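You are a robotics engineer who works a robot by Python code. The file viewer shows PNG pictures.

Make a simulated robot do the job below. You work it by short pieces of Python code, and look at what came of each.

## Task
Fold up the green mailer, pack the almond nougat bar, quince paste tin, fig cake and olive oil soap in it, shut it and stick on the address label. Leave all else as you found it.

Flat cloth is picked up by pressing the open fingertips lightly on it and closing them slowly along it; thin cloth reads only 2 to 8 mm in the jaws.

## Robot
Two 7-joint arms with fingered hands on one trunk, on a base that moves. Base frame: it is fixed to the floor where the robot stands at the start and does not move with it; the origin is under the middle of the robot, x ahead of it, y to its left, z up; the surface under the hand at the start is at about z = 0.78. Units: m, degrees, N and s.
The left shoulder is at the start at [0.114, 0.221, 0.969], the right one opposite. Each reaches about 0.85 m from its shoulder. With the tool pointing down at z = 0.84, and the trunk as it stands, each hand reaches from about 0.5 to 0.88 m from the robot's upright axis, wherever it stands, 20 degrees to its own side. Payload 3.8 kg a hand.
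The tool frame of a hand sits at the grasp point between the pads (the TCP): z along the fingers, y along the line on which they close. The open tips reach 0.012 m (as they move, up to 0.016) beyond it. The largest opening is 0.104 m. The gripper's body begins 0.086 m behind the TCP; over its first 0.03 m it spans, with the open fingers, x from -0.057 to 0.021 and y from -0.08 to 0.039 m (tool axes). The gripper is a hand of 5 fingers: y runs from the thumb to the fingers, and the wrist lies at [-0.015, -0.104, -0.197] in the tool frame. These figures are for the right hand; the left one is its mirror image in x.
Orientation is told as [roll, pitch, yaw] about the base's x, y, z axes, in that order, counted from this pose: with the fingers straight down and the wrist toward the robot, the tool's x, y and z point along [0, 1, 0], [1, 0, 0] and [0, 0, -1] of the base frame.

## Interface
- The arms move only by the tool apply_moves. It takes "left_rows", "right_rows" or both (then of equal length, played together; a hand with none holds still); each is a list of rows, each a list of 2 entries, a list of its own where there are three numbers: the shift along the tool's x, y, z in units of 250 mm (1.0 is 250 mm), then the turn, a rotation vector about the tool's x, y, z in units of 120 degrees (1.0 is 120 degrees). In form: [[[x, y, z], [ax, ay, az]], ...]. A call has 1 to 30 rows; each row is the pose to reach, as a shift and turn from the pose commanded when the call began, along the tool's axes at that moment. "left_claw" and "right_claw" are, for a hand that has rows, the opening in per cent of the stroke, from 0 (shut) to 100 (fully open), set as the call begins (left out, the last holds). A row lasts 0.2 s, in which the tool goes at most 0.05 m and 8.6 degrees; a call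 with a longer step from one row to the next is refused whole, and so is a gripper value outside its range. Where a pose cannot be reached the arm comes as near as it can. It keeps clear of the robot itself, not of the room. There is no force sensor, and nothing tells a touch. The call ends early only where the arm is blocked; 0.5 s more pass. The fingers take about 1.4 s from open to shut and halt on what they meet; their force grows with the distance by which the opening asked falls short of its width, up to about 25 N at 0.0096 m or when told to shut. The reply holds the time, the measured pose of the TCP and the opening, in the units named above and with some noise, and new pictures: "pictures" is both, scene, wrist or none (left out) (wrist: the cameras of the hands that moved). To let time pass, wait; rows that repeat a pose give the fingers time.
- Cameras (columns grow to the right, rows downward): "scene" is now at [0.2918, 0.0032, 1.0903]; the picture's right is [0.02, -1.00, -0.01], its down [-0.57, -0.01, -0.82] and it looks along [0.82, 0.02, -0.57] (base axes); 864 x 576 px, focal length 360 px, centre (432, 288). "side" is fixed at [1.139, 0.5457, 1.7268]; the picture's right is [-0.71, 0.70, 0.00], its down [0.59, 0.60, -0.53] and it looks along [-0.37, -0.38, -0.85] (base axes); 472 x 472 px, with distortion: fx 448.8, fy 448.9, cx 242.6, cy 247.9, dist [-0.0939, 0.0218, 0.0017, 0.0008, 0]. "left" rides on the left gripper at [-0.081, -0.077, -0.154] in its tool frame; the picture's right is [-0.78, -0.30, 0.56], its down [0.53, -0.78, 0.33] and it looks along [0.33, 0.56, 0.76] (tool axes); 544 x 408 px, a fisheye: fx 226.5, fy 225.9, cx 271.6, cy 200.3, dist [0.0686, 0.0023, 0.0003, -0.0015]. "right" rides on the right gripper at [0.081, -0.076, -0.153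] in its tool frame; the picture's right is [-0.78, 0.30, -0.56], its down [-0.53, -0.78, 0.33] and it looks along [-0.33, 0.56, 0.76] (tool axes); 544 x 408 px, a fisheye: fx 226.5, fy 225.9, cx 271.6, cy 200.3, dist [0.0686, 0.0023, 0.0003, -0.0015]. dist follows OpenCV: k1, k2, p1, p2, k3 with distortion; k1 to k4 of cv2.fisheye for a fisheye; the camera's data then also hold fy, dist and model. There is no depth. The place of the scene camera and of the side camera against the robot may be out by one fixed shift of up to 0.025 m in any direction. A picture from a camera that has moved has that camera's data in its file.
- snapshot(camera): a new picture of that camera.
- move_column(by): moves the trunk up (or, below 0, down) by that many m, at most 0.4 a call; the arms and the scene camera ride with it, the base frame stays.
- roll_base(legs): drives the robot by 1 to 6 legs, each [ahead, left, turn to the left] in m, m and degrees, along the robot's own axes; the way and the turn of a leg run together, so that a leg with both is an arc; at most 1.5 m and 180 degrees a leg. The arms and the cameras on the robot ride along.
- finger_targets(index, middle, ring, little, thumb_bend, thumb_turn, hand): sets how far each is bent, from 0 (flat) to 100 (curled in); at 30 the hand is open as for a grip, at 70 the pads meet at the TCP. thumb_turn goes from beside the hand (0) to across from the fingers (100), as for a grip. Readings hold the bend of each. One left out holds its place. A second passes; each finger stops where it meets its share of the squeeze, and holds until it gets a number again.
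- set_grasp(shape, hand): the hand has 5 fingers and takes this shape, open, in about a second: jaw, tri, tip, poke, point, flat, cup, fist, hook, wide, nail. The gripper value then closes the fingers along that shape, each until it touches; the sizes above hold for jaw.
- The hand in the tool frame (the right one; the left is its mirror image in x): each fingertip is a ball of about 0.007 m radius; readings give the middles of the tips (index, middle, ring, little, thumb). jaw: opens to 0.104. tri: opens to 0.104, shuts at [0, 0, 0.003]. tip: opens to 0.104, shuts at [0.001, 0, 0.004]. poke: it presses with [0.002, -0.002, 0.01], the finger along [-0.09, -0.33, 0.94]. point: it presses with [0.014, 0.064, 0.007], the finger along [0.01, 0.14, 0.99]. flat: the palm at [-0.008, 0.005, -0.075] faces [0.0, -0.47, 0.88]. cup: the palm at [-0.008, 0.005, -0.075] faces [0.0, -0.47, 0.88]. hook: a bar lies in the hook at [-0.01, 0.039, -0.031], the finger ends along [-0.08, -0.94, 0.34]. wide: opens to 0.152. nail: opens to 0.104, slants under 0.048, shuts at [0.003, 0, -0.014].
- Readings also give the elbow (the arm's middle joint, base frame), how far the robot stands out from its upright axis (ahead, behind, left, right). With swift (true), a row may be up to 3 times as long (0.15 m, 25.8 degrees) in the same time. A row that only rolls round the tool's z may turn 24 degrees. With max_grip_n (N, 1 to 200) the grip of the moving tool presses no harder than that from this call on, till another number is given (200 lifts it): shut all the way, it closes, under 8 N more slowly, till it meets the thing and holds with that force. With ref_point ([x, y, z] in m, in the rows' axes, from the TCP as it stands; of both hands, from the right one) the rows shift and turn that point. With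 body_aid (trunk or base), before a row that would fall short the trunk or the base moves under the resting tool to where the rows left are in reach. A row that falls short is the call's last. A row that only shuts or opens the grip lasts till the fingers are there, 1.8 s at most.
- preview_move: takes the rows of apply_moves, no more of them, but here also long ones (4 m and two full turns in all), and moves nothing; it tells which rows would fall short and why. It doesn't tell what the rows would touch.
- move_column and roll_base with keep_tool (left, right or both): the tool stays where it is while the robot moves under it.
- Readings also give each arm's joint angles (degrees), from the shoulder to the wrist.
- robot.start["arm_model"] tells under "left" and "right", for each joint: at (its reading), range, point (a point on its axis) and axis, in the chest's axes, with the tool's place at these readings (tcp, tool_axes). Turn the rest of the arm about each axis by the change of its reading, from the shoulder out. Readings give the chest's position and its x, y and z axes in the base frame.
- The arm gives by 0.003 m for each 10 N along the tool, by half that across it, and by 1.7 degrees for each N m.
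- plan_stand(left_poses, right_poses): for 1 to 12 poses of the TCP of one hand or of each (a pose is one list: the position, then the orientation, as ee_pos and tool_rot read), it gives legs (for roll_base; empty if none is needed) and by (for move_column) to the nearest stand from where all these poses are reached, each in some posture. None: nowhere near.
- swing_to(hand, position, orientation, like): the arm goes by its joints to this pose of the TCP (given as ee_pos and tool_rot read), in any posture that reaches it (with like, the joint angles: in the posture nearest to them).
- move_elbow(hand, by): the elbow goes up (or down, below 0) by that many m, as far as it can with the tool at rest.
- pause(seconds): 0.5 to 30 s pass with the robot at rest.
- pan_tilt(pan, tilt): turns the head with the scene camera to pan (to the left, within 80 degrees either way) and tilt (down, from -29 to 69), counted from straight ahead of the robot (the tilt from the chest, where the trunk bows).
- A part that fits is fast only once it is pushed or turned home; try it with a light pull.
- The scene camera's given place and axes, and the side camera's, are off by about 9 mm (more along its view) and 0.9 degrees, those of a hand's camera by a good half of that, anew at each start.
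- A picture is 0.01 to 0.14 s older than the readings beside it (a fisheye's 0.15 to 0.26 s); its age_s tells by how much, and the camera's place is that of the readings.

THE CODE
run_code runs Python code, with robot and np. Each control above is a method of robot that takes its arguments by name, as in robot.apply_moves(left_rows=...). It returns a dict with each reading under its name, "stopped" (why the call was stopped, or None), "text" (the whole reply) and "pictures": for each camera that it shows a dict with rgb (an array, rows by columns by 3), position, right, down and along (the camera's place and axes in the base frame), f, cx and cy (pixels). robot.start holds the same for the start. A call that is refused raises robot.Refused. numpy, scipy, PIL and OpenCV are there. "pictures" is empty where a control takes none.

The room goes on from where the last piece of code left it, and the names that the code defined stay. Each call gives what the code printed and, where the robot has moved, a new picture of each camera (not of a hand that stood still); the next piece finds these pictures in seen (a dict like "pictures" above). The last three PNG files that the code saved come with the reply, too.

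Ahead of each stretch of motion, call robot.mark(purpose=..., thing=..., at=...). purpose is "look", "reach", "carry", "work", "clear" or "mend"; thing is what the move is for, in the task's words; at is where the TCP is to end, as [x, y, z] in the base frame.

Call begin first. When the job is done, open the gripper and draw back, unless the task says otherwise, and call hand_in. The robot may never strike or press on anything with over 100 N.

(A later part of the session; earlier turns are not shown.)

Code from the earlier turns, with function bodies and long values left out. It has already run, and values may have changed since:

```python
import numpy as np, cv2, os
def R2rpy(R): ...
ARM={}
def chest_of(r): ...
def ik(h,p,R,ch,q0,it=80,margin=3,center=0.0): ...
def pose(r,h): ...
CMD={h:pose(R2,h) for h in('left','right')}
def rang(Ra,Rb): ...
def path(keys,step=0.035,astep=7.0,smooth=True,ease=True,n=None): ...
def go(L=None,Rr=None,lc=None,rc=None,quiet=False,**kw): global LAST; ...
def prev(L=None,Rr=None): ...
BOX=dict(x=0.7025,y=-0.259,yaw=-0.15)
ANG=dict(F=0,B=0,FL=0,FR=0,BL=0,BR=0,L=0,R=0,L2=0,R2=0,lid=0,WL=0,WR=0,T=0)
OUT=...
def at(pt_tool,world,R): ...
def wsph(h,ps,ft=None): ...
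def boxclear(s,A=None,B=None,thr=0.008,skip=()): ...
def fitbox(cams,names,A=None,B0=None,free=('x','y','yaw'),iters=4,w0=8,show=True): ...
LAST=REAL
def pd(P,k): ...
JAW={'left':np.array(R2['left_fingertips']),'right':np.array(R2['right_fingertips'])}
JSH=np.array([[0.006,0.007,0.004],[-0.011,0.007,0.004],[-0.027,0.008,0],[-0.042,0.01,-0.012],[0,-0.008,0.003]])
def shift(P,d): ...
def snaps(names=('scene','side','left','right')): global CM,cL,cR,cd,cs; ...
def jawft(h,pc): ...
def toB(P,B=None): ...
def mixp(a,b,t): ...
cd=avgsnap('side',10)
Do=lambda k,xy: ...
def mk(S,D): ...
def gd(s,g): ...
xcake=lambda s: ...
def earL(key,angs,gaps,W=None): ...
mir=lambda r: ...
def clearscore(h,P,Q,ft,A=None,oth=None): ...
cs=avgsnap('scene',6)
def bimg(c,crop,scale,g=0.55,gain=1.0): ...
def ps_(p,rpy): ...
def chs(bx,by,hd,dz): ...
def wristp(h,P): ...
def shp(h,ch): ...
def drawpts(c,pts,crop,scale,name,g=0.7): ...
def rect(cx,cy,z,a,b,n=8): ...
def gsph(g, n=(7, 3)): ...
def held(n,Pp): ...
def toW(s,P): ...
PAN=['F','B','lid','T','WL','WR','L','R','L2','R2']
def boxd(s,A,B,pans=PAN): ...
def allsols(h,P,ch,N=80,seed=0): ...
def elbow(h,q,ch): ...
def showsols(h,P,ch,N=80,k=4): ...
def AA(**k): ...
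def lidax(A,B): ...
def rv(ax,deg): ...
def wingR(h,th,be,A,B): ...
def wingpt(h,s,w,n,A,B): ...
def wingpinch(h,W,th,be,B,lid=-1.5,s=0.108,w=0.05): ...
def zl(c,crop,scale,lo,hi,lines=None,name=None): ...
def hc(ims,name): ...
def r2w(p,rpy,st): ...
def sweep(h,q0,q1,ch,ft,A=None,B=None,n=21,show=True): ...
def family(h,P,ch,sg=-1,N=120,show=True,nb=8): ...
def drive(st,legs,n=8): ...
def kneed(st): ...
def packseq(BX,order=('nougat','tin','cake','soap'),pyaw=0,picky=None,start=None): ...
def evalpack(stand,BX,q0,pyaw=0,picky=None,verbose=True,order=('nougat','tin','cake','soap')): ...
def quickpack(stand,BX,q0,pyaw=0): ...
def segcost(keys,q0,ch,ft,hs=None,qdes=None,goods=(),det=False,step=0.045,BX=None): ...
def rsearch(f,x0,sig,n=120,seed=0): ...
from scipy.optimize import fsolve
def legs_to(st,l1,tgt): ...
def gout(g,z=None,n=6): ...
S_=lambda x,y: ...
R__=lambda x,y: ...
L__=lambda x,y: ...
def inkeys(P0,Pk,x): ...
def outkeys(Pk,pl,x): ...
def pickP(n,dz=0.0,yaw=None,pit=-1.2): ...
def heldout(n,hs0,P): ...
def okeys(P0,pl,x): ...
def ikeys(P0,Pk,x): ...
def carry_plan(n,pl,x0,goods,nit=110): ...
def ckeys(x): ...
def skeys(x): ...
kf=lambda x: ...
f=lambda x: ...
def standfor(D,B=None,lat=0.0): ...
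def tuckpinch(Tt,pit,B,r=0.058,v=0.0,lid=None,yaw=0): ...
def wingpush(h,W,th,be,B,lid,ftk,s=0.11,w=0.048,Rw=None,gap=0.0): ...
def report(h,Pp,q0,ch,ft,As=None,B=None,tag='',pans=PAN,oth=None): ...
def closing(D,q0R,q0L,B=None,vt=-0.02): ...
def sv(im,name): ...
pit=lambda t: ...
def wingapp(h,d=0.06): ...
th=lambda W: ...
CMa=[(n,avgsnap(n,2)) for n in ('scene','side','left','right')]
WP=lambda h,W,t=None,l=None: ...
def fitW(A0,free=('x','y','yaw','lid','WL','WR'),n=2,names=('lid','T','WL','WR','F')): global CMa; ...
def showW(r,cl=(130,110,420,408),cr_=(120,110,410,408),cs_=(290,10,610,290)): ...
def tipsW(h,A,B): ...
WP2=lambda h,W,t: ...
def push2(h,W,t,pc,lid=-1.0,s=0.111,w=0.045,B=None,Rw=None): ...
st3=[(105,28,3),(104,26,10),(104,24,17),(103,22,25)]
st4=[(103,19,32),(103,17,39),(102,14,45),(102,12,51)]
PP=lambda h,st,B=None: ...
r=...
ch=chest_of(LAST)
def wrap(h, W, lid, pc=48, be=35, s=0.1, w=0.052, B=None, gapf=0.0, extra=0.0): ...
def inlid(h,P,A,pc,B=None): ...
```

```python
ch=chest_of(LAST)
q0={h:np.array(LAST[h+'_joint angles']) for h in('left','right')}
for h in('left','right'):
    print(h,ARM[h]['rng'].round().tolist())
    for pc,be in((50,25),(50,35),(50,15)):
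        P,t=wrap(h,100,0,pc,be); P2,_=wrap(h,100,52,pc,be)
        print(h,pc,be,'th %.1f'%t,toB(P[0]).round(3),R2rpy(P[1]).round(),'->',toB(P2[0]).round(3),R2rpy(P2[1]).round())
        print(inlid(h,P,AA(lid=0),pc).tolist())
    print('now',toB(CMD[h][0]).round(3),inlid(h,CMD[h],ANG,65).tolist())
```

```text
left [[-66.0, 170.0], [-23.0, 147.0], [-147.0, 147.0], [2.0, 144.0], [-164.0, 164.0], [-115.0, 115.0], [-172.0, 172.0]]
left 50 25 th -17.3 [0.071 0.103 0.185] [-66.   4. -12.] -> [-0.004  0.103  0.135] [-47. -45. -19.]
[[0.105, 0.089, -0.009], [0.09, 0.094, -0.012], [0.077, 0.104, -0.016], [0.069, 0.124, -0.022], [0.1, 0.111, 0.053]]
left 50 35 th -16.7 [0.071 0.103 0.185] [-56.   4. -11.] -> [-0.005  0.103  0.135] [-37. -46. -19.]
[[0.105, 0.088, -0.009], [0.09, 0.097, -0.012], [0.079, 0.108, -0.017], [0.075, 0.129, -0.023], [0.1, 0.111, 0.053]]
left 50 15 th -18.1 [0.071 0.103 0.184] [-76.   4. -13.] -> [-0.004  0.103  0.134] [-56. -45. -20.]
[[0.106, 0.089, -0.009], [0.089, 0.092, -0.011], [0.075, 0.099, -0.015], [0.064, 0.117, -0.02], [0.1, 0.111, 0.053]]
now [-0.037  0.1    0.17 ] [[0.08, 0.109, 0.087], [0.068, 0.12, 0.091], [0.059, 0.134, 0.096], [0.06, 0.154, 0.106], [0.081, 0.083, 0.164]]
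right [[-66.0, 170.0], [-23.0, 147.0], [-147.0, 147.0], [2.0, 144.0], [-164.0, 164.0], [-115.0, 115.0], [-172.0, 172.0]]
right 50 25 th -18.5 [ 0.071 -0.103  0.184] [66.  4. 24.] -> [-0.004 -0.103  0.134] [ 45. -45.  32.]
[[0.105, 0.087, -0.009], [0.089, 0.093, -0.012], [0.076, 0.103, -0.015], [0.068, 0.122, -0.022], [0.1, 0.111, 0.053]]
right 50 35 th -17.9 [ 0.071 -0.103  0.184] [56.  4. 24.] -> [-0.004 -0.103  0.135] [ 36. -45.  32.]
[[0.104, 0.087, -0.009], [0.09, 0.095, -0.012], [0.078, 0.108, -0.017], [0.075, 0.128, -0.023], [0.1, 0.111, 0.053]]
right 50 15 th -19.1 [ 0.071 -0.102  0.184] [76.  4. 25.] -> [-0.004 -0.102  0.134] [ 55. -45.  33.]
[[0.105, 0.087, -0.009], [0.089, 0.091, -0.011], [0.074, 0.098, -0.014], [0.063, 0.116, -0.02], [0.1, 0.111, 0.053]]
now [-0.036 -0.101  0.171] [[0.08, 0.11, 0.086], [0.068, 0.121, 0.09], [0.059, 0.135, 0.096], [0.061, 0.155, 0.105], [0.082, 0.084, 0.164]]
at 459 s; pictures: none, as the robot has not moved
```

```python
def lp(h,s,v,w,A=None,B=None):
    o,es,ev,ew=lidax(A or ANG,B or BOX); return o+s*es+(v if h=='left' else -v)*ev+w*ew
PC=50;BE=30
def appr(h,pc=PC,be=BE,W=100):
    f=jawft(h,pc); Pw,t=wrap(h,W,ANG['lid'],pc,be,gapf=0.003); sg=1 if h=='left' else -1
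    o,es,ev,ew=lidax(ANG,BOX); R0_=CMD[h][1]; Rm=lambda t:mixp(CMD[h],Pw,t)[1]
    k=[CMD[h],at(f[0],lp(h,0.088,0.150,0.086),Rm(0.25)),at(f[0],lp(h,0.10,0.160,0.045),Rm(0.6)),at(f[0],lp(h,0.105,0.146,-0.008),Rm(0.95)),shift(Pw,sg*ev*0.032-ew*0.002)]
    return k,Pw
PA={};PWp={}
for h in('left','right'):
    k,Pw=appr(h); PA[h]=path(k,0.025,6,n=13); PWp[h]=Pw
    Q=report(h,PA[h],q0[h],ch,lambda i:jawft(h,max(PC,65-5*(i+1))),tag='appr')
    print([ (round(boxd(wsph(h,P,jawft(h,max(PC,65-5*(i+1)))),ANG,BOX)[0],3)) for i,P in enumerate(PA[h])])
    Ps=path([PA[h][-1],Pw],0.008,5); As=[AA(WL=73+27*(i+1)/len(Ps),WR=73+27*(i+1)/len(Ps)) for i in range(len(Ps))]
    Q=report(h,Ps,Q[-1],ch,jawft(h,PC),As,tag='push',pans=['F','B','lid','T','L','R'])
    ls=np.linspace(5,54,10); Ps=[wrap(h,100,l,PC,BE)[0] for l in ls]; As=[AA(WL=100,WR=100,lid=l) for l in ls]
    Q=report(h,Ps,Q[-1],ch,jawft(h,PC),As,tag='lid',pans=['F','B','T','L','R','L2','R2']); print(Q.round().astype(int)[::3])
```

```text
Traceback (most recent call last):
  File "code219", line 11, in report
    s=np.vstack([wsph(h,P,ft(i) if callable(ft) else ft),armsph(h,qq,ch)]); d=boxd(s,As[i] if As else ANG,B,pans); db=min(db,d); dc=min(dc,cardd(s).min())
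                                                                              ~~~~^^^^^^^^^^^^^^^^^^^^^^^^^^^^^^^
  File "code168", line 4, in boxd
    d=np.min(panel_clear(s,Tf,k))
             ~~~~~~~~~~~^^^^^^^^
  File "code55", line 23, in panel_clear
    P=(s[:,:3]-T[k][:3,3])@T[k][:3,:3]; d2=pd(P,k); d=np.hypot(d2,P[:,2])
                                           ~~^^^^^
  File "code55", line 20, in pd
    a,e=PA[k]; r=P[:,None,:2]-a[None]; t=np.clip((r*e).sum(2)/(e*e).sum(1),0,1); d=np.linalg.norm(r-t[...,None]*e,axis=2).min(1)
        ~~^^^
KeyError: 'F'
at 459 s; pictures: none, as the robot has not moved
```

```python
PA={k:(np.array(o,float),np.roll(np.array(o,float),-1,0)-np.array(o,float)) for k,o in OUT.items()}
print(pd(np.array([[0.2,0,0],[0.2,0.12,0],[0.1,0,0]]),'lid'))
APP={};PWp={}
for h in('left','right'):
    k,Pw=appr(h); APP[h]=path(k,0.025,6,n=13); PWp[h]=Pw
    Q=report(h,APP[h],q0[h],ch,lambda i:jawft(h,max(PC,65-5*(i+1))),tag='appr')
    print([ (round(float(boxd(wsph(h,P,jawft(h,max(PC,65-5*(i+1)))),ANG,BOX)[0]),3)) for i,P in enumerate(APP[h])])
    Ps=path([APP[h][-1],Pw],0.008,5); As=[AA(WL=73+27*(i+1)/len(Ps),WR=73+27*(i+1)/len(Ps)) for i in range(len(Ps))]
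    Q=report(h,Ps,Q[-1],ch,jawft(h,PC),As,tag='push',pans=['F','B','lid','T','L','R'])
    ls=np.linspace(5,54,10); Ps=[wrap(h,100,l,PC,BE)[0] for l in ls]; As=[AA(WL=100,WR=100,lid=l) for l in ls]
    Q=report(h,Ps,Q[-1],ch,jawft(h,PC),As,tag='lid',pans=['F','B','T','L','R','L2','R2']); print(Q.round().astype(int)[::3])
```

```text
[0.     0.0085 0.0615]
appr       l n13 err 0.000 jm  23(j4) q6min 32 dq 15 box 0.005 WL card 0.06 [ 57  42 -51  71 113 -46  12] [0.33 0.09 1.07]
[0.005, 0.007, 0.01, 0.013, 0.015, 0.018, 0.024, 0.026, 0.019, 0.015, 0.016, 0.014, 0.006]
push       l n 5 err 0.000 jm  51(j5) q6min 42 dq  1 box 0.004 lid card 0.08 [ 58  40 -54  73 110 -42  17] [0.33 0.08 1.07]
lid        l n10 err 0.000 jm  35(j5) q6min 37 dq 16 box 0.014 L2 card 0.10 [ 20  32 -22  85 129 -42 -67] [0.23 0.04 0.96]
[[ 57  36 -50  66 116 -52   0]
 [ 45  41 -43  80 118 -41 -16]
 [ 31  40 -33  86 124 -37 -40]
 [ 20  32 -22  85 129 -42 -67]]
appr       r n13 err 0.000 jm  22(j4) q6min 25 dq 19 box 0.006 WR card 0.53 [ 65  47 -66  68 131 -44   3] [ 0.42 -0.73  1.1 ]
[0.006, 0.009, 0.012, 0.014, 0.014, 0.017, 0.023, 0.027, 0.022, 0.02, 0.019, 0.015, 0.006]
push       r n 5 err 0.000 jm  33(j5) q6min 40 dq  1 box 0.004 lid card 0.55 [ 66  46 -68  71 129 -40   6] [ 0.42 -0.72  1.1 ]
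lid        r n10 err 0.000 jm  19(j5) q6min 34 dq 13 box 0.014 R2 card 0.53 [ 24  42 -31  85 145 -38 -76] [ 0.32 -0.72  0.99]
[[ 65  42 -64  65 132 -49  -7]
 [ 53  49 -57  79 136 -38 -25]
 [ 37  49 -44  86 141 -34 -50]
 [ 24  42 -31  85 145 -38 -76]]
at 459 s; pictures: none, as the robot has not moved
```

```python
r=prev(APP['left'],APP['right'])
robot.mark(purpose='reach',thing='lid and side wings of the green mailer',at=[float(x) for x in APP['right'][-1][0]])
go(APP['left'],APP['right'],lc=PC,rc=PC)
r=fitW(ANG); print(r); showW(r,cl=(100,60,460,408),cr_=(84,60,444,408))
for h in('left','right'): print(h,inlid(h,pose(LAST,h),r[0],PC,r[1]).tolist(),tipsW(h,r[0],r[1]).round(3)[4])
```

```text
every row is in reach
left fingertips at the last pose, as now bent (base frame): [[0.788, -0.149, 0.967], [0.788, -0.14, 0.952], [0.787, -0.129, 0.94], [0.789, -0.111, 0.933], [0.706, -0.143, 0.968]]
right fingertips at the last pose, as now bent (base frame): [[0.813, -0.403, 0.967], [0.814, -0.411, 0.953], [0.817, -0.423, 0.939], [0.823, -0.441, 0.932], [0.734, -0.428, 0.967]]
NOTE ["left joints allow a turn about the tool's z of: [50.0, -100.0]", "right joints allow a turn about the tool's z of: [100.0, -50.0]"]
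left [ 0.7481 -0.141   0.9657] [-60.6, 3.7, -1.8] err mm [ 0.3 -0.1 -0.8] 0.3deg w 0.0518 jaw q [ 56.  42. -50.  71. 112. -46.  13.]
right [ 0.7753 -0.42    0.9654] [60.3, 3.4, 15.1] err mm [-0.2  0.4 -0.5] 0.4deg w 0.0521 jaw q [ 64.  47. -65.  68. 129. -44.   3.]
t 462.1 stopped None
{'x': 0.6906, 'y': -0.2886, 'yaw': 5.8874, 'lid': -0.0301, 'WL': 73.0561, 'WR': 72.7597} n 598 med 1.12
({'F': 87.5, 'B': 86.2, 'FL': 90, 'FR': 90, 'BL': 90, 'BR': 90, 'L': 90, 'R': 90, 'L2': 180, 'R2': 180, 'lid': -0.030053124179492803, 'WL': 73.05606815986488, 'WR': 72.75973307530558, 'T': 54.265611794993035}, {'x': 0.6905660046672187, 'y': -0.2885746435931003, 'yaw': 5.88739373212358})
left crop (100, 60, 460, 408) scale 3.2
right crop (84, 60, 444, 408) scale 3.2
scene crop (290, 10, 610, 290) scale 3.2
left [[0.104, 0.131, -0.012], [0.089, 0.138, -0.014], [0.077, 0.15, -0.017], [0.071, 0.17, -0.019], [0.099, 0.143, 0.052]] [ 0.098  0.06  -0.015]
right [[0.104, 0.128, -0.011], [0.089, 0.136, -0.013], [0.076, 0.148, -0.015], [0.071, 0.168, -0.018], [0.099, 0.143, 0.054]] [ 0.098  0.06  -0.013]
at 462 s; pictures: scene, right, left, side, b.png, c.png, a.png
```

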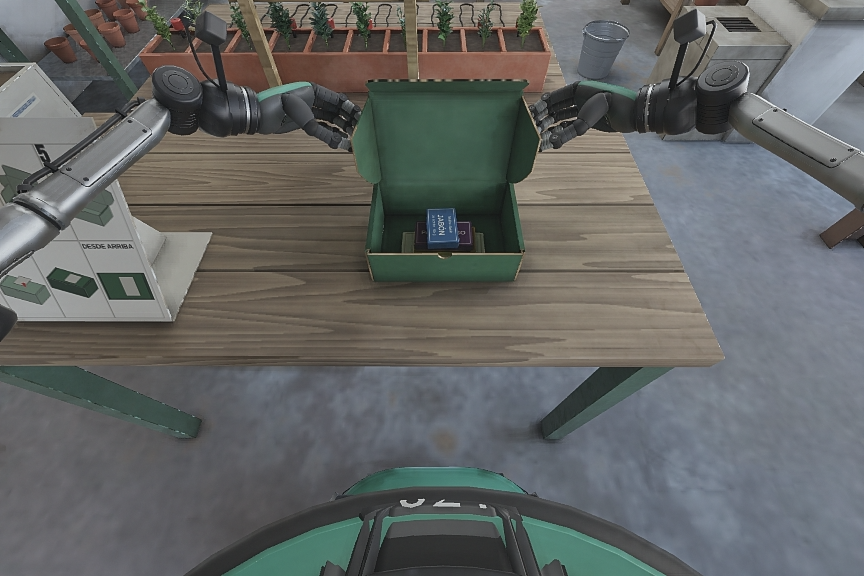

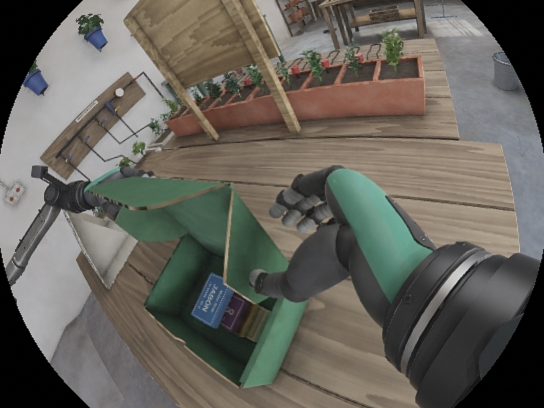

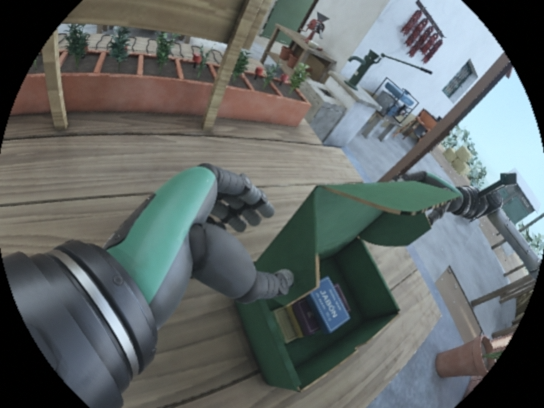

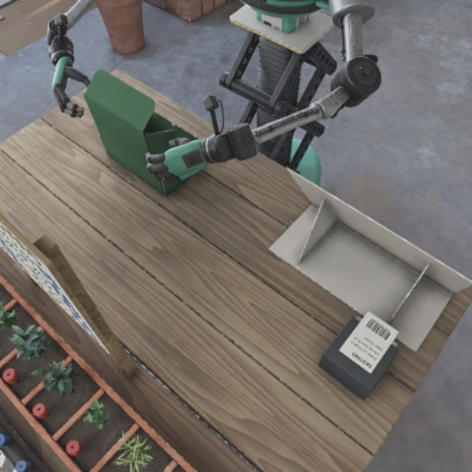

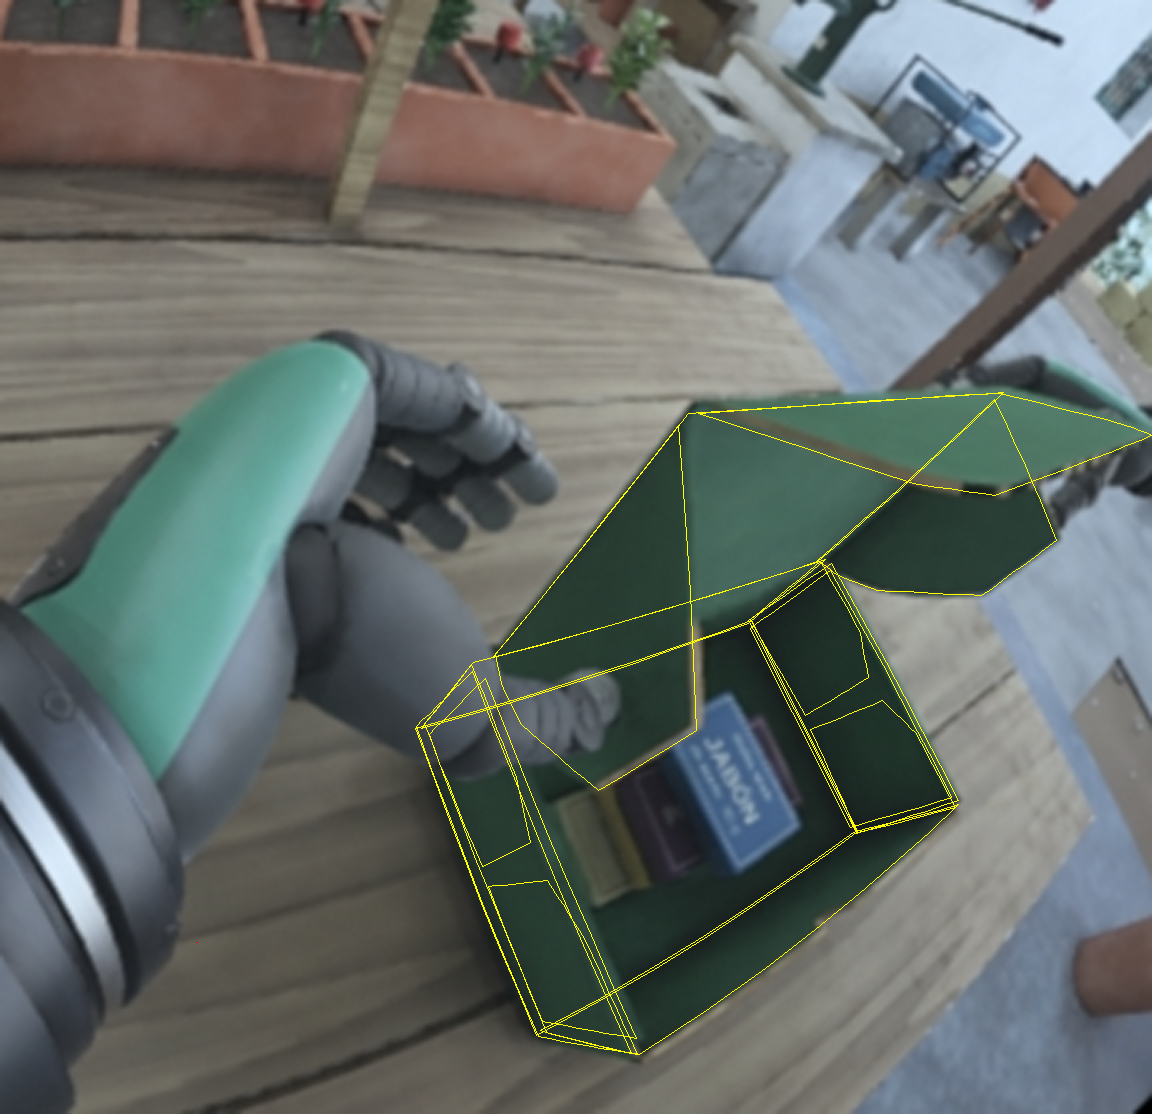

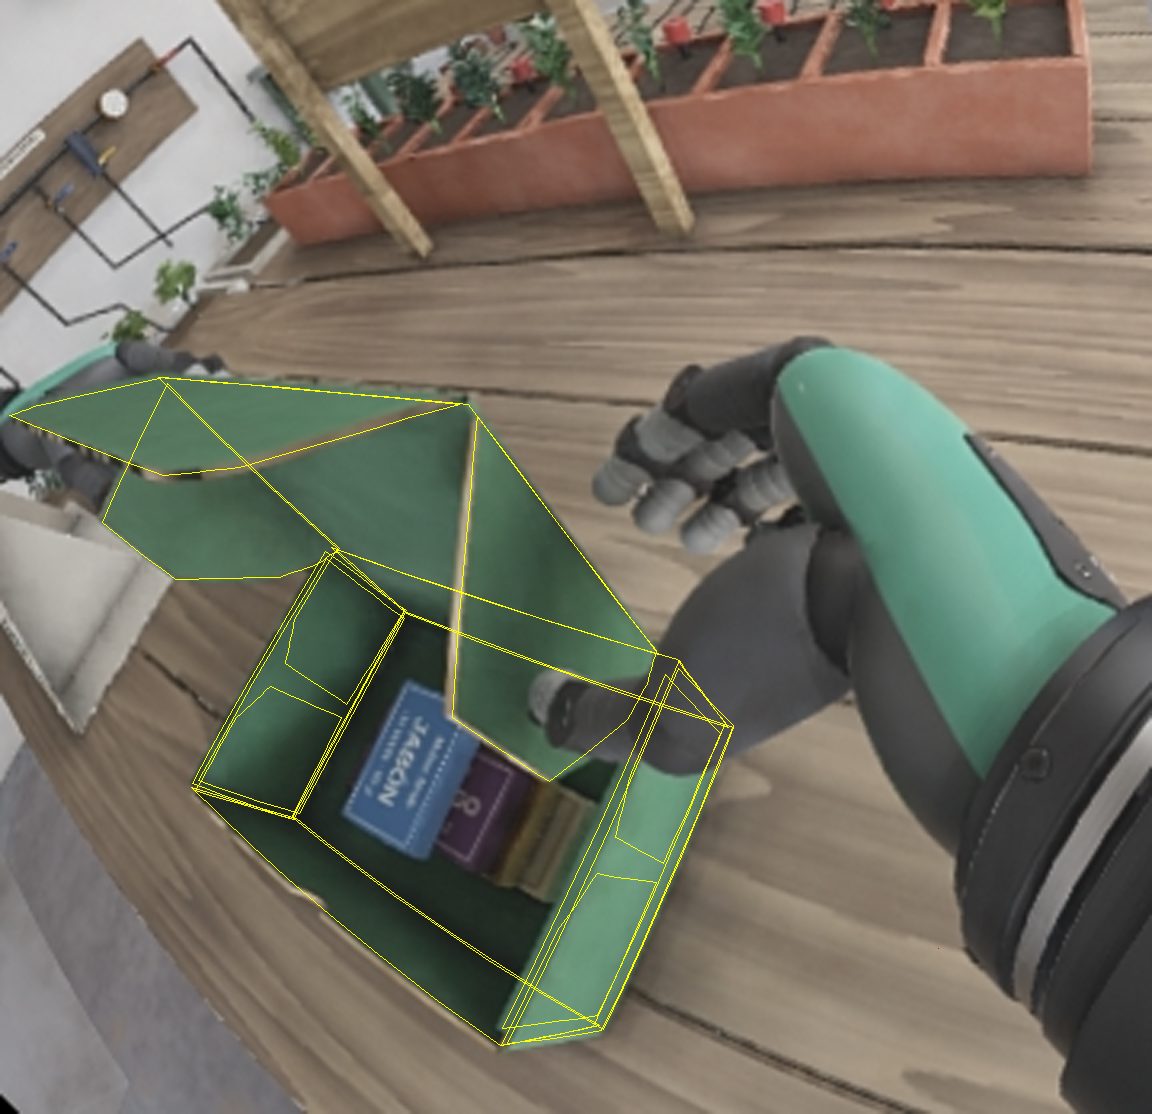

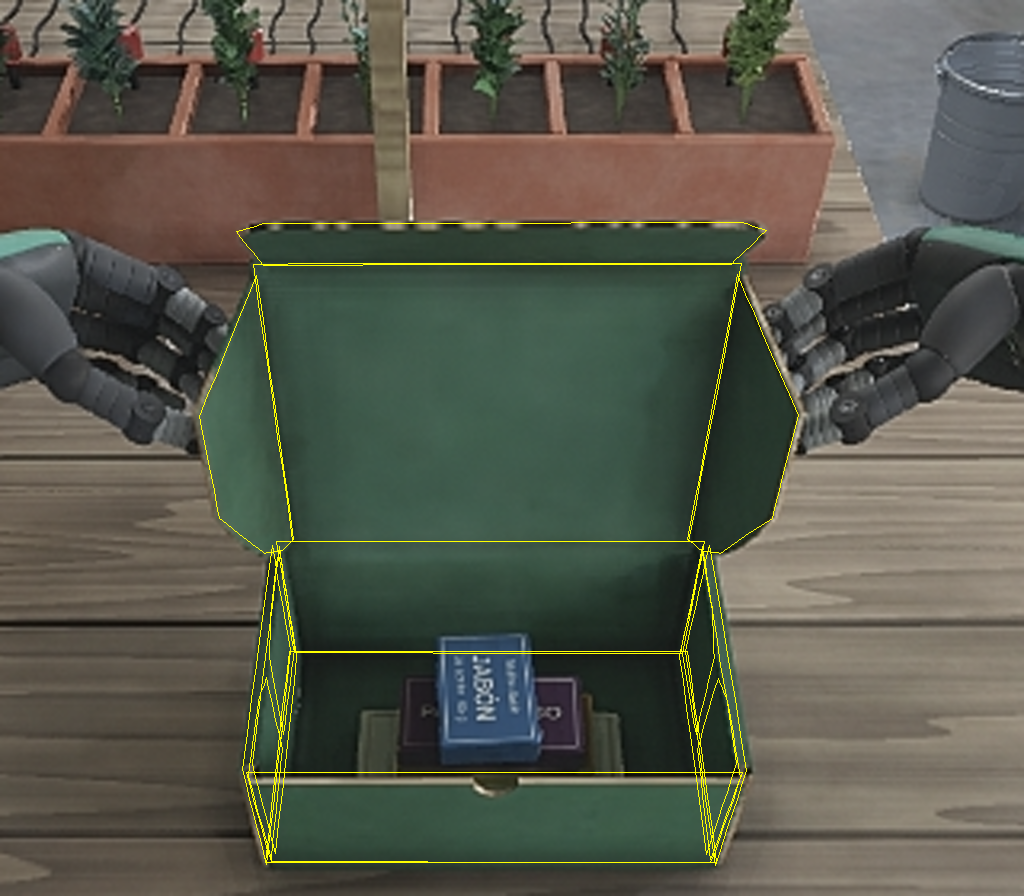

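```python
BOX.update(r[1]); ANG.update(r[0])
PP={}
for h in('left','right'):
    k=[CMD[h],wrap(h,100,0,PC,BE,gapf=0.004)[0]]
    P1=path(k,0.008,5,n=4,ease=False)
    P2=[wrap(h,100+min(1,l/6),l,PC,BE,gapf=0.004*max(0,1-l/8))[0] for l in(3,8,13,16)]
    PP[h]=P1+P2
    print(h,[inlid(h,P,ANG,PC)[0].tolist() for P in P1])
robot.mark(purpose='work',thing='lid and side wings of the green mailer',at=[float(x) for x in PP['right'][-1][0]])
go(PP['left'],PP['right'])
r=fitW(AA(lid=14,WL=100,WR=100),free=('x','y','yaw','lid','WL','WR','B')); showW(r,cl=(160,100,440,380),cr_=(104,100,384,380),cs_=(290,20,610,300))
for h in('left','right'): print(h,inlid(h,pose(LAST,h),r[0],PC,r[1]).tolist(),tipsW(h,r[0],r[1]).round(3)[4])
```

```text
left [[0.105, 0.125, -0.012], [0.105, 0.12, -0.013], [0.105, 0.114, -0.013], [0.105, 0.108, -0.013]]
right [[0.104, 0.122, -0.012], [0.104, 0.115, -0.012], [0.104, 0.109, -0.013], [0.104, 0.102, -0.013]]
Traceback (most recent call last):
  File "code243", line 10, in <module>
    go(PP['left'],PP['right'])
    ~~^^^^^^^^^^^^^^^^^^^^^^^^
  File "code15", line 40, in go
    r=robot.apply_moves(**a); LAST=r
Refused: row 5 steps farther than a row can; nothing moved
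at 462 s; pictures: scene, side
```

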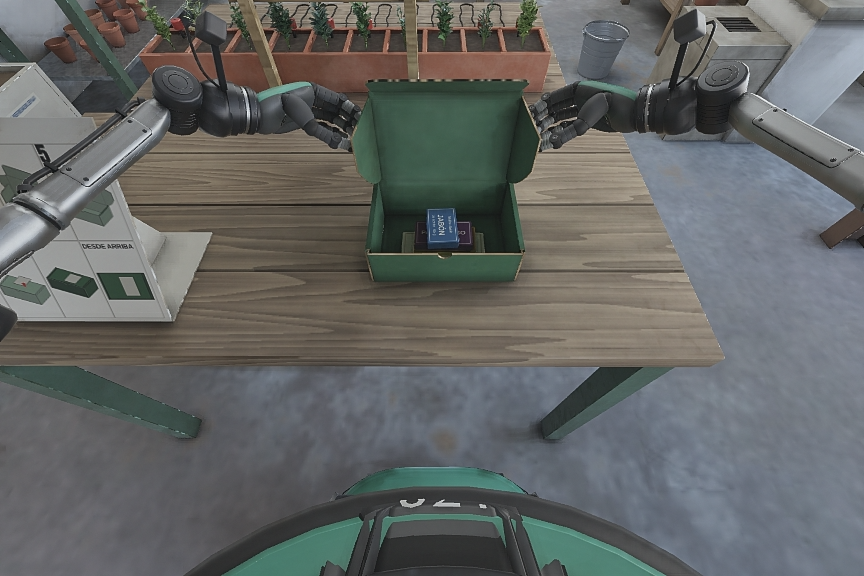

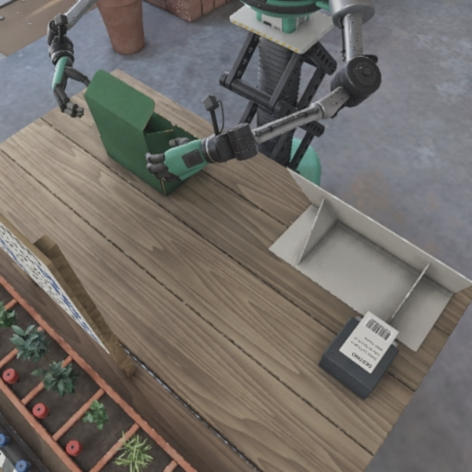

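```python
def wrap2(h,W,lid,th=-17,gap=0.0,pc=PC,be=BE,s=0.10,B=None,A0=None):
    B=B or BOX; A={**(A0 or ANG),'WL':W,'WR':W,'lid':lid}; f=jawft(h,pc); o,es,ev,ew=lidax(A,B); R=wingR(h,th,be,A,B); sg=1 if h=='left' else -1
    d=R@(f[4]-f[0]); wt=-(0.010+gap)+d@ew; a=np.radians(W-90)
    vt=0.1115+(0.010-wt*np.sin(a))/np.cos(a)
    return at(f[4],o+s*es+sg*vt*ev+wt*ew,R)
PP={}
for h in('left','right'):
    P1=path([CMD[h],wrap2(h,100,0,-17,0.003)],0.008,5,n=4,ease=False)
    P2=[wrap2(h,101,l,-18,0.003*max(0,1-l/8)) for l in(3,8,13,16)]
    PP[h]=P1+P2
    print(h,[inlid(h,P,ANG,PC)[[0,4]].tolist() for P in P1]); al=[CMD[h]]+PP[h]; print([round(rang(al[i][1],al[i+1][1]),1) for i in range(8)])
    assert max(rang(al[i][1],al[i+1][1]) for i in range(8))<8
robot.mark(purpose='work',thing='lid and side wings of the green mailer',at=[float(x) for x in PP['right'][-1][0]])
go(PP['left'],PP['right'])
r=fitW(AA(lid=14,WL=100,WR=100),free=('x','y','yaw','lid','WL','WR','B')); showW(r,cl=(160,100,440,380),cr_=(104,100,384,380),cs_=(290,20,610,300))
for h in('left','right'): print(h,inlid(h,pose(LAST,h),r[0],PC,r[1]).tolist(),tipsW(h,r[0],r[1]).round(3)[4])
```

```text
left [[[0.105, 0.121, -0.012], [0.1, 0.136, 0.052]], [[0.105, 0.111, -0.013], [0.1, 0.128, 0.051]], [[0.105, 0.1, -0.013], [0.1, 0.121, 0.05]], [[0.105, 0.09, -0.013], [0.1, 0.113, 0.049]]]
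[np.float64(2.4), np.float64(2.4), np.float64(2.4), np.float64(2.4), np.float64(3.2), np.float64(5.0), np.float64(5.0), np.float64(3.0)]
right [[[0.104, 0.119, -0.012], [0.1, 0.136, 0.053]], [[0.104, 0.109, -0.012], [0.1, 0.128, 0.052]], [[0.104, 0.1, -0.013], [0.1, 0.121, 0.051]], [[0.104, 0.09, -0.013], [0.1, 0.113, 0.05]]]
[np.float64(2.0), np.float64(2.0), np.float64(2.0), np.float64(2.0), np.float64(3.2), np.float64(5.0), np.float64(5.0), np.float64(3.0)]
NOTE ["left joints allow a turn about the tool's z of: [50.0, -130.0]", "right joints allow a turn about the tool's z of: [130.0, -50.0]"]
left [ 0.7237 -0.1801  0.9605] [-56.0, -11.4, -12.3] err mm [-0.5  1.4  1.2] 0.4deg w 0.0527 jaw q [ 49.  38. -44.  74. 115. -46.  -9.]
right [ 0.7461 -0.3866  0.9592] [55.9, -11.6, 24.3] err mm [ 0.9 -0.1  0.6] 0.3deg w 0.0528 jaw q [ 56.  46. -58.  74. 133. -42. -18.]
t 464.1 stopped None
{'x': 0.6887, 'y': -0.2886, 'yaw': 6.2879, 'lid': 4.5021, 'WL': 100.655, 'WR': 99.1223, 'B': 89.8729} n 486 med 0.64
left crop (160, 100, 440, 380) scale 3.2
right crop (104, 100, 384, 380) scale 3.2
scene crop (290, 20, 610, 300) scale 3.2
left [[0.106, 0.089, -0.003], [0.091, 0.096, -0.008], [0.08, 0.106, -0.014], [0.075, 0.126, -0.021], [0.093, 0.113, 0.057]] [ 0.091  0.057 -0.011]
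right [[0.104, 0.088, -0.003], [0.09, 0.096, -0.008], [0.078, 0.107, -0.014], [0.074, 0.127, -0.02], [0.092, 0.112, 0.058]] [ 0.091  0.059 -0.008]
at 464 s; pictures: scene, right, left, side, b.png, c.png, a.png
```

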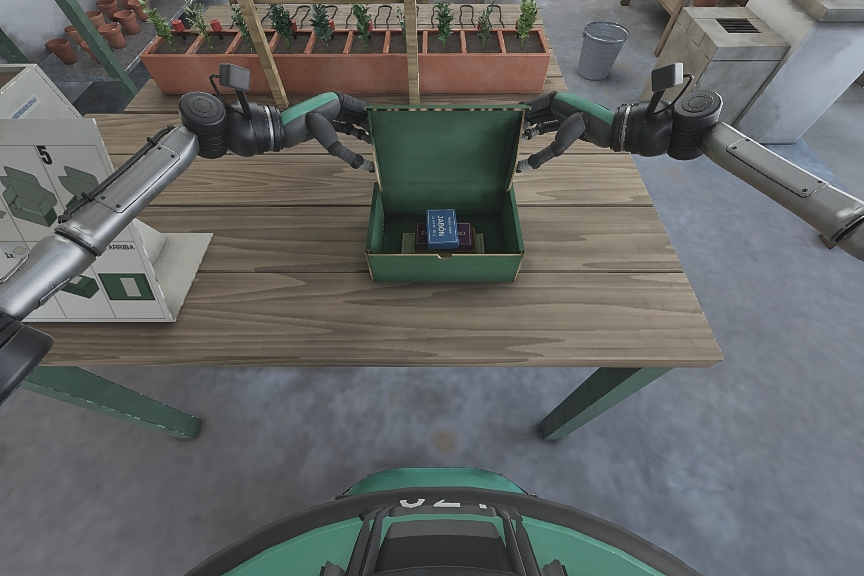

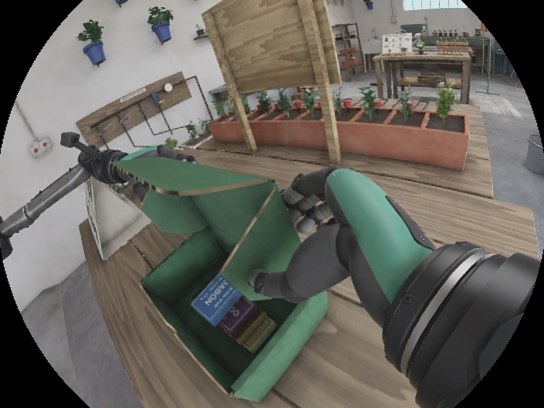

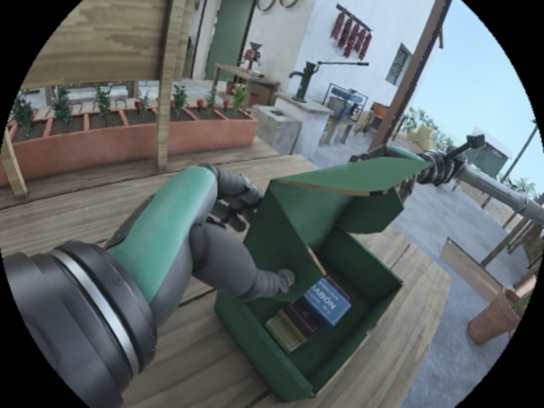

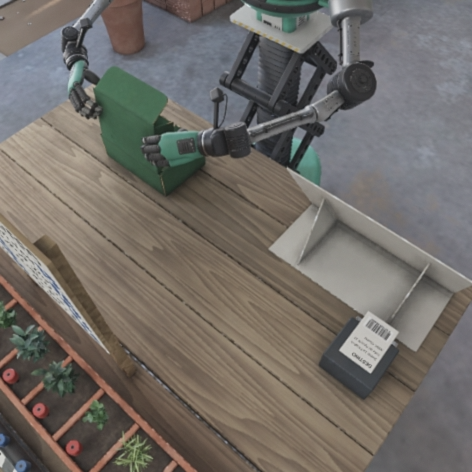

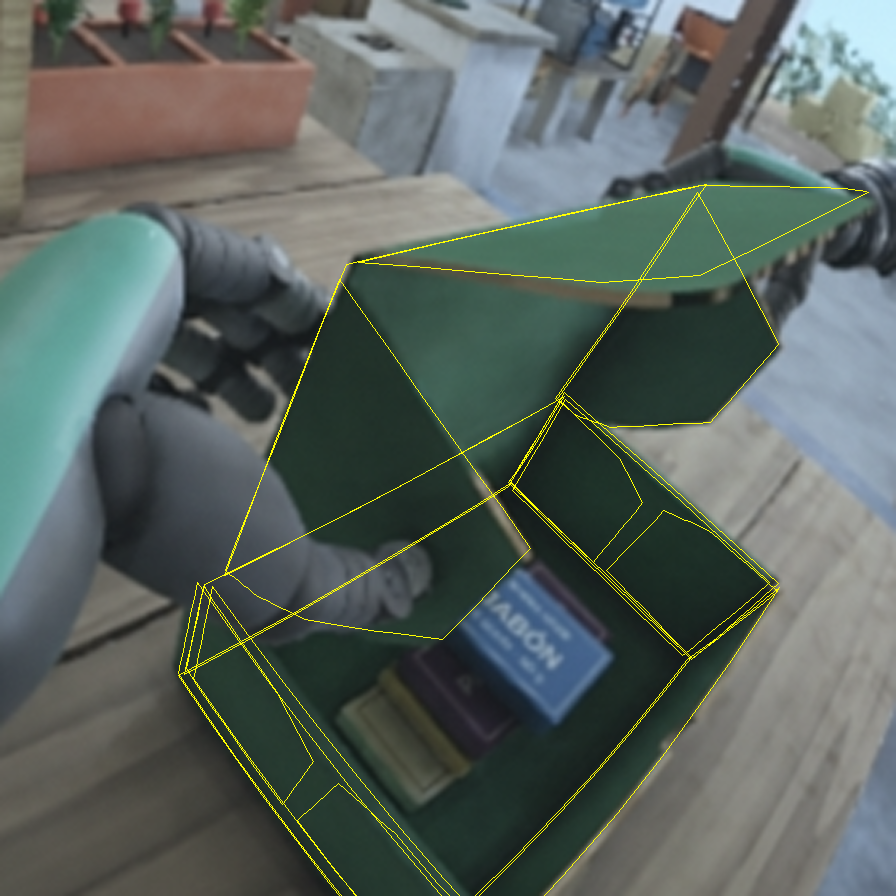

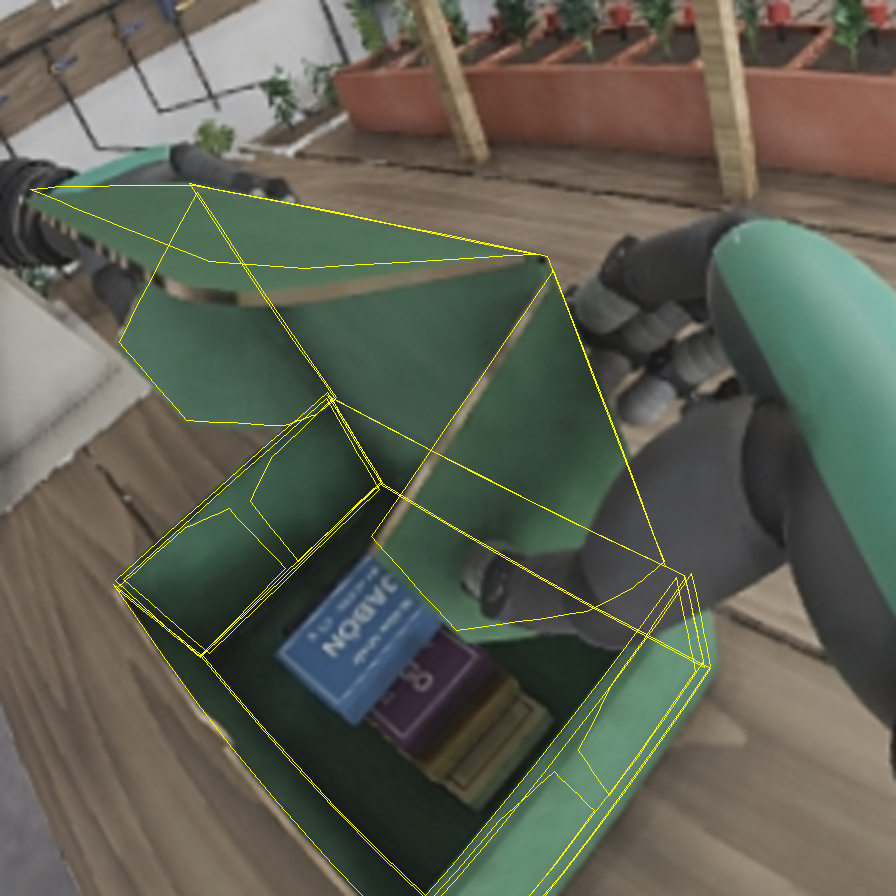

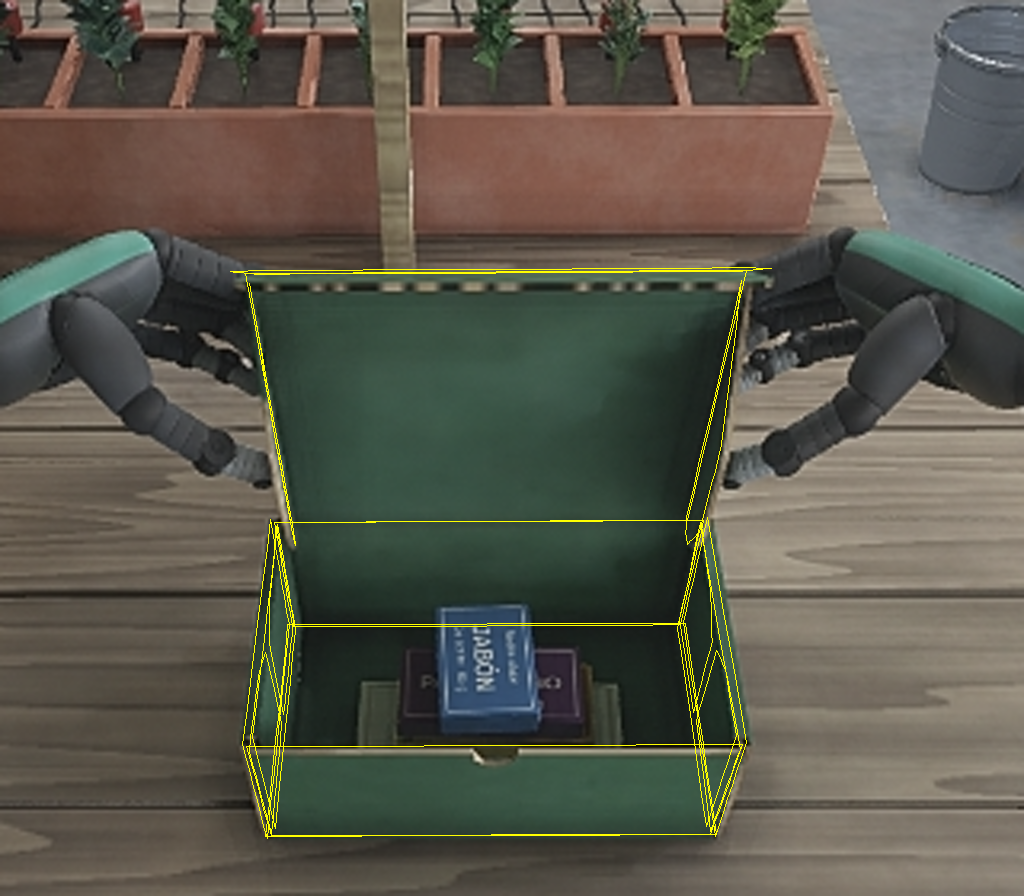

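```python
for B0_,l0 in((94,4),(92,7),(96,1)):
    r=fitbox(CMa,['lid','T','WL','WR','F','B'],A=AA(lid=l0,WL=101,WR=101,B=B0_),B0=BOX,free=('x','y','yaw','lid','WL','WR','B','T'))
r=fitbox(CMa,['lid','T','WL','WR','F'],A=AA(lid=5,WL=101,WR=101,B=93),B0=BOX,free=('x','y','yaw','lid','WL','WR','B','T'))
showW(r,cl=(160,100,440,380),cr_=(104,100,384,380),cs_=(290,20,610,300))
for h in('left','right'): print(h,inlid(h,pose(LAST,h),r[0],PC,r[1]).tolist(),tipsW(h,r[0],r[1]).round(3)[4])
```

```text
{'x': 0.6879, 'y': -0.2888, 'yaw': 6.1615, 'lid': 4.172, 'WL': 100.5819, 'WR': 100.1598, 'B': 89.8566, 'T': 60.0515} n 561 med 0.61
{'x': 0.6879, 'y': -0.2889, 'yaw': 6.1694, 'lid': 4.1024, 'WL': 100.5573, 'WR': 100.1515, 'B': 89.9058, 'T': 60.0859} n 559 med 0.60
{'x': 0.6879, 'y': -0.2889, 'yaw': 6.2, 'lid': 4.1628, 'WL': 100.4863, 'WR': 100.2229, 'B': 89.8467, 'T': 60.1256} n 559 med 0.60
{'x': 0.6888, 'y': -0.2887, 'yaw': 6.1977, 'lid': 3.3861, 'WL': 100.6153, 'WR': 100.0466, 'B': 90.5811, 'T': 60.1738} n 513 med 0.65
left crop (160, 100, 440, 380) scale 3.2
right crop (104, 100, 384, 380) scale 3.2
scene crop (290, 20, 610, 300) scale 3.2
left [[0.106, 0.089, -0.003], [0.091, 0.096, -0.008], [0.08, 0.107, -0.015], [0.075, 0.127, -0.021], [0.092, 0.113, 0.057]] [ 0.091  0.057 -0.011]
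right [[0.104, 0.088, -0.003], [0.09, 0.096, -0.008], [0.078, 0.107, -0.014], [0.074, 0.126, -0.021], [0.091, 0.112, 0.058]] [ 0.091  0.058 -0.009]
at 464 s; pictures: b.png, c.png, a.png
```

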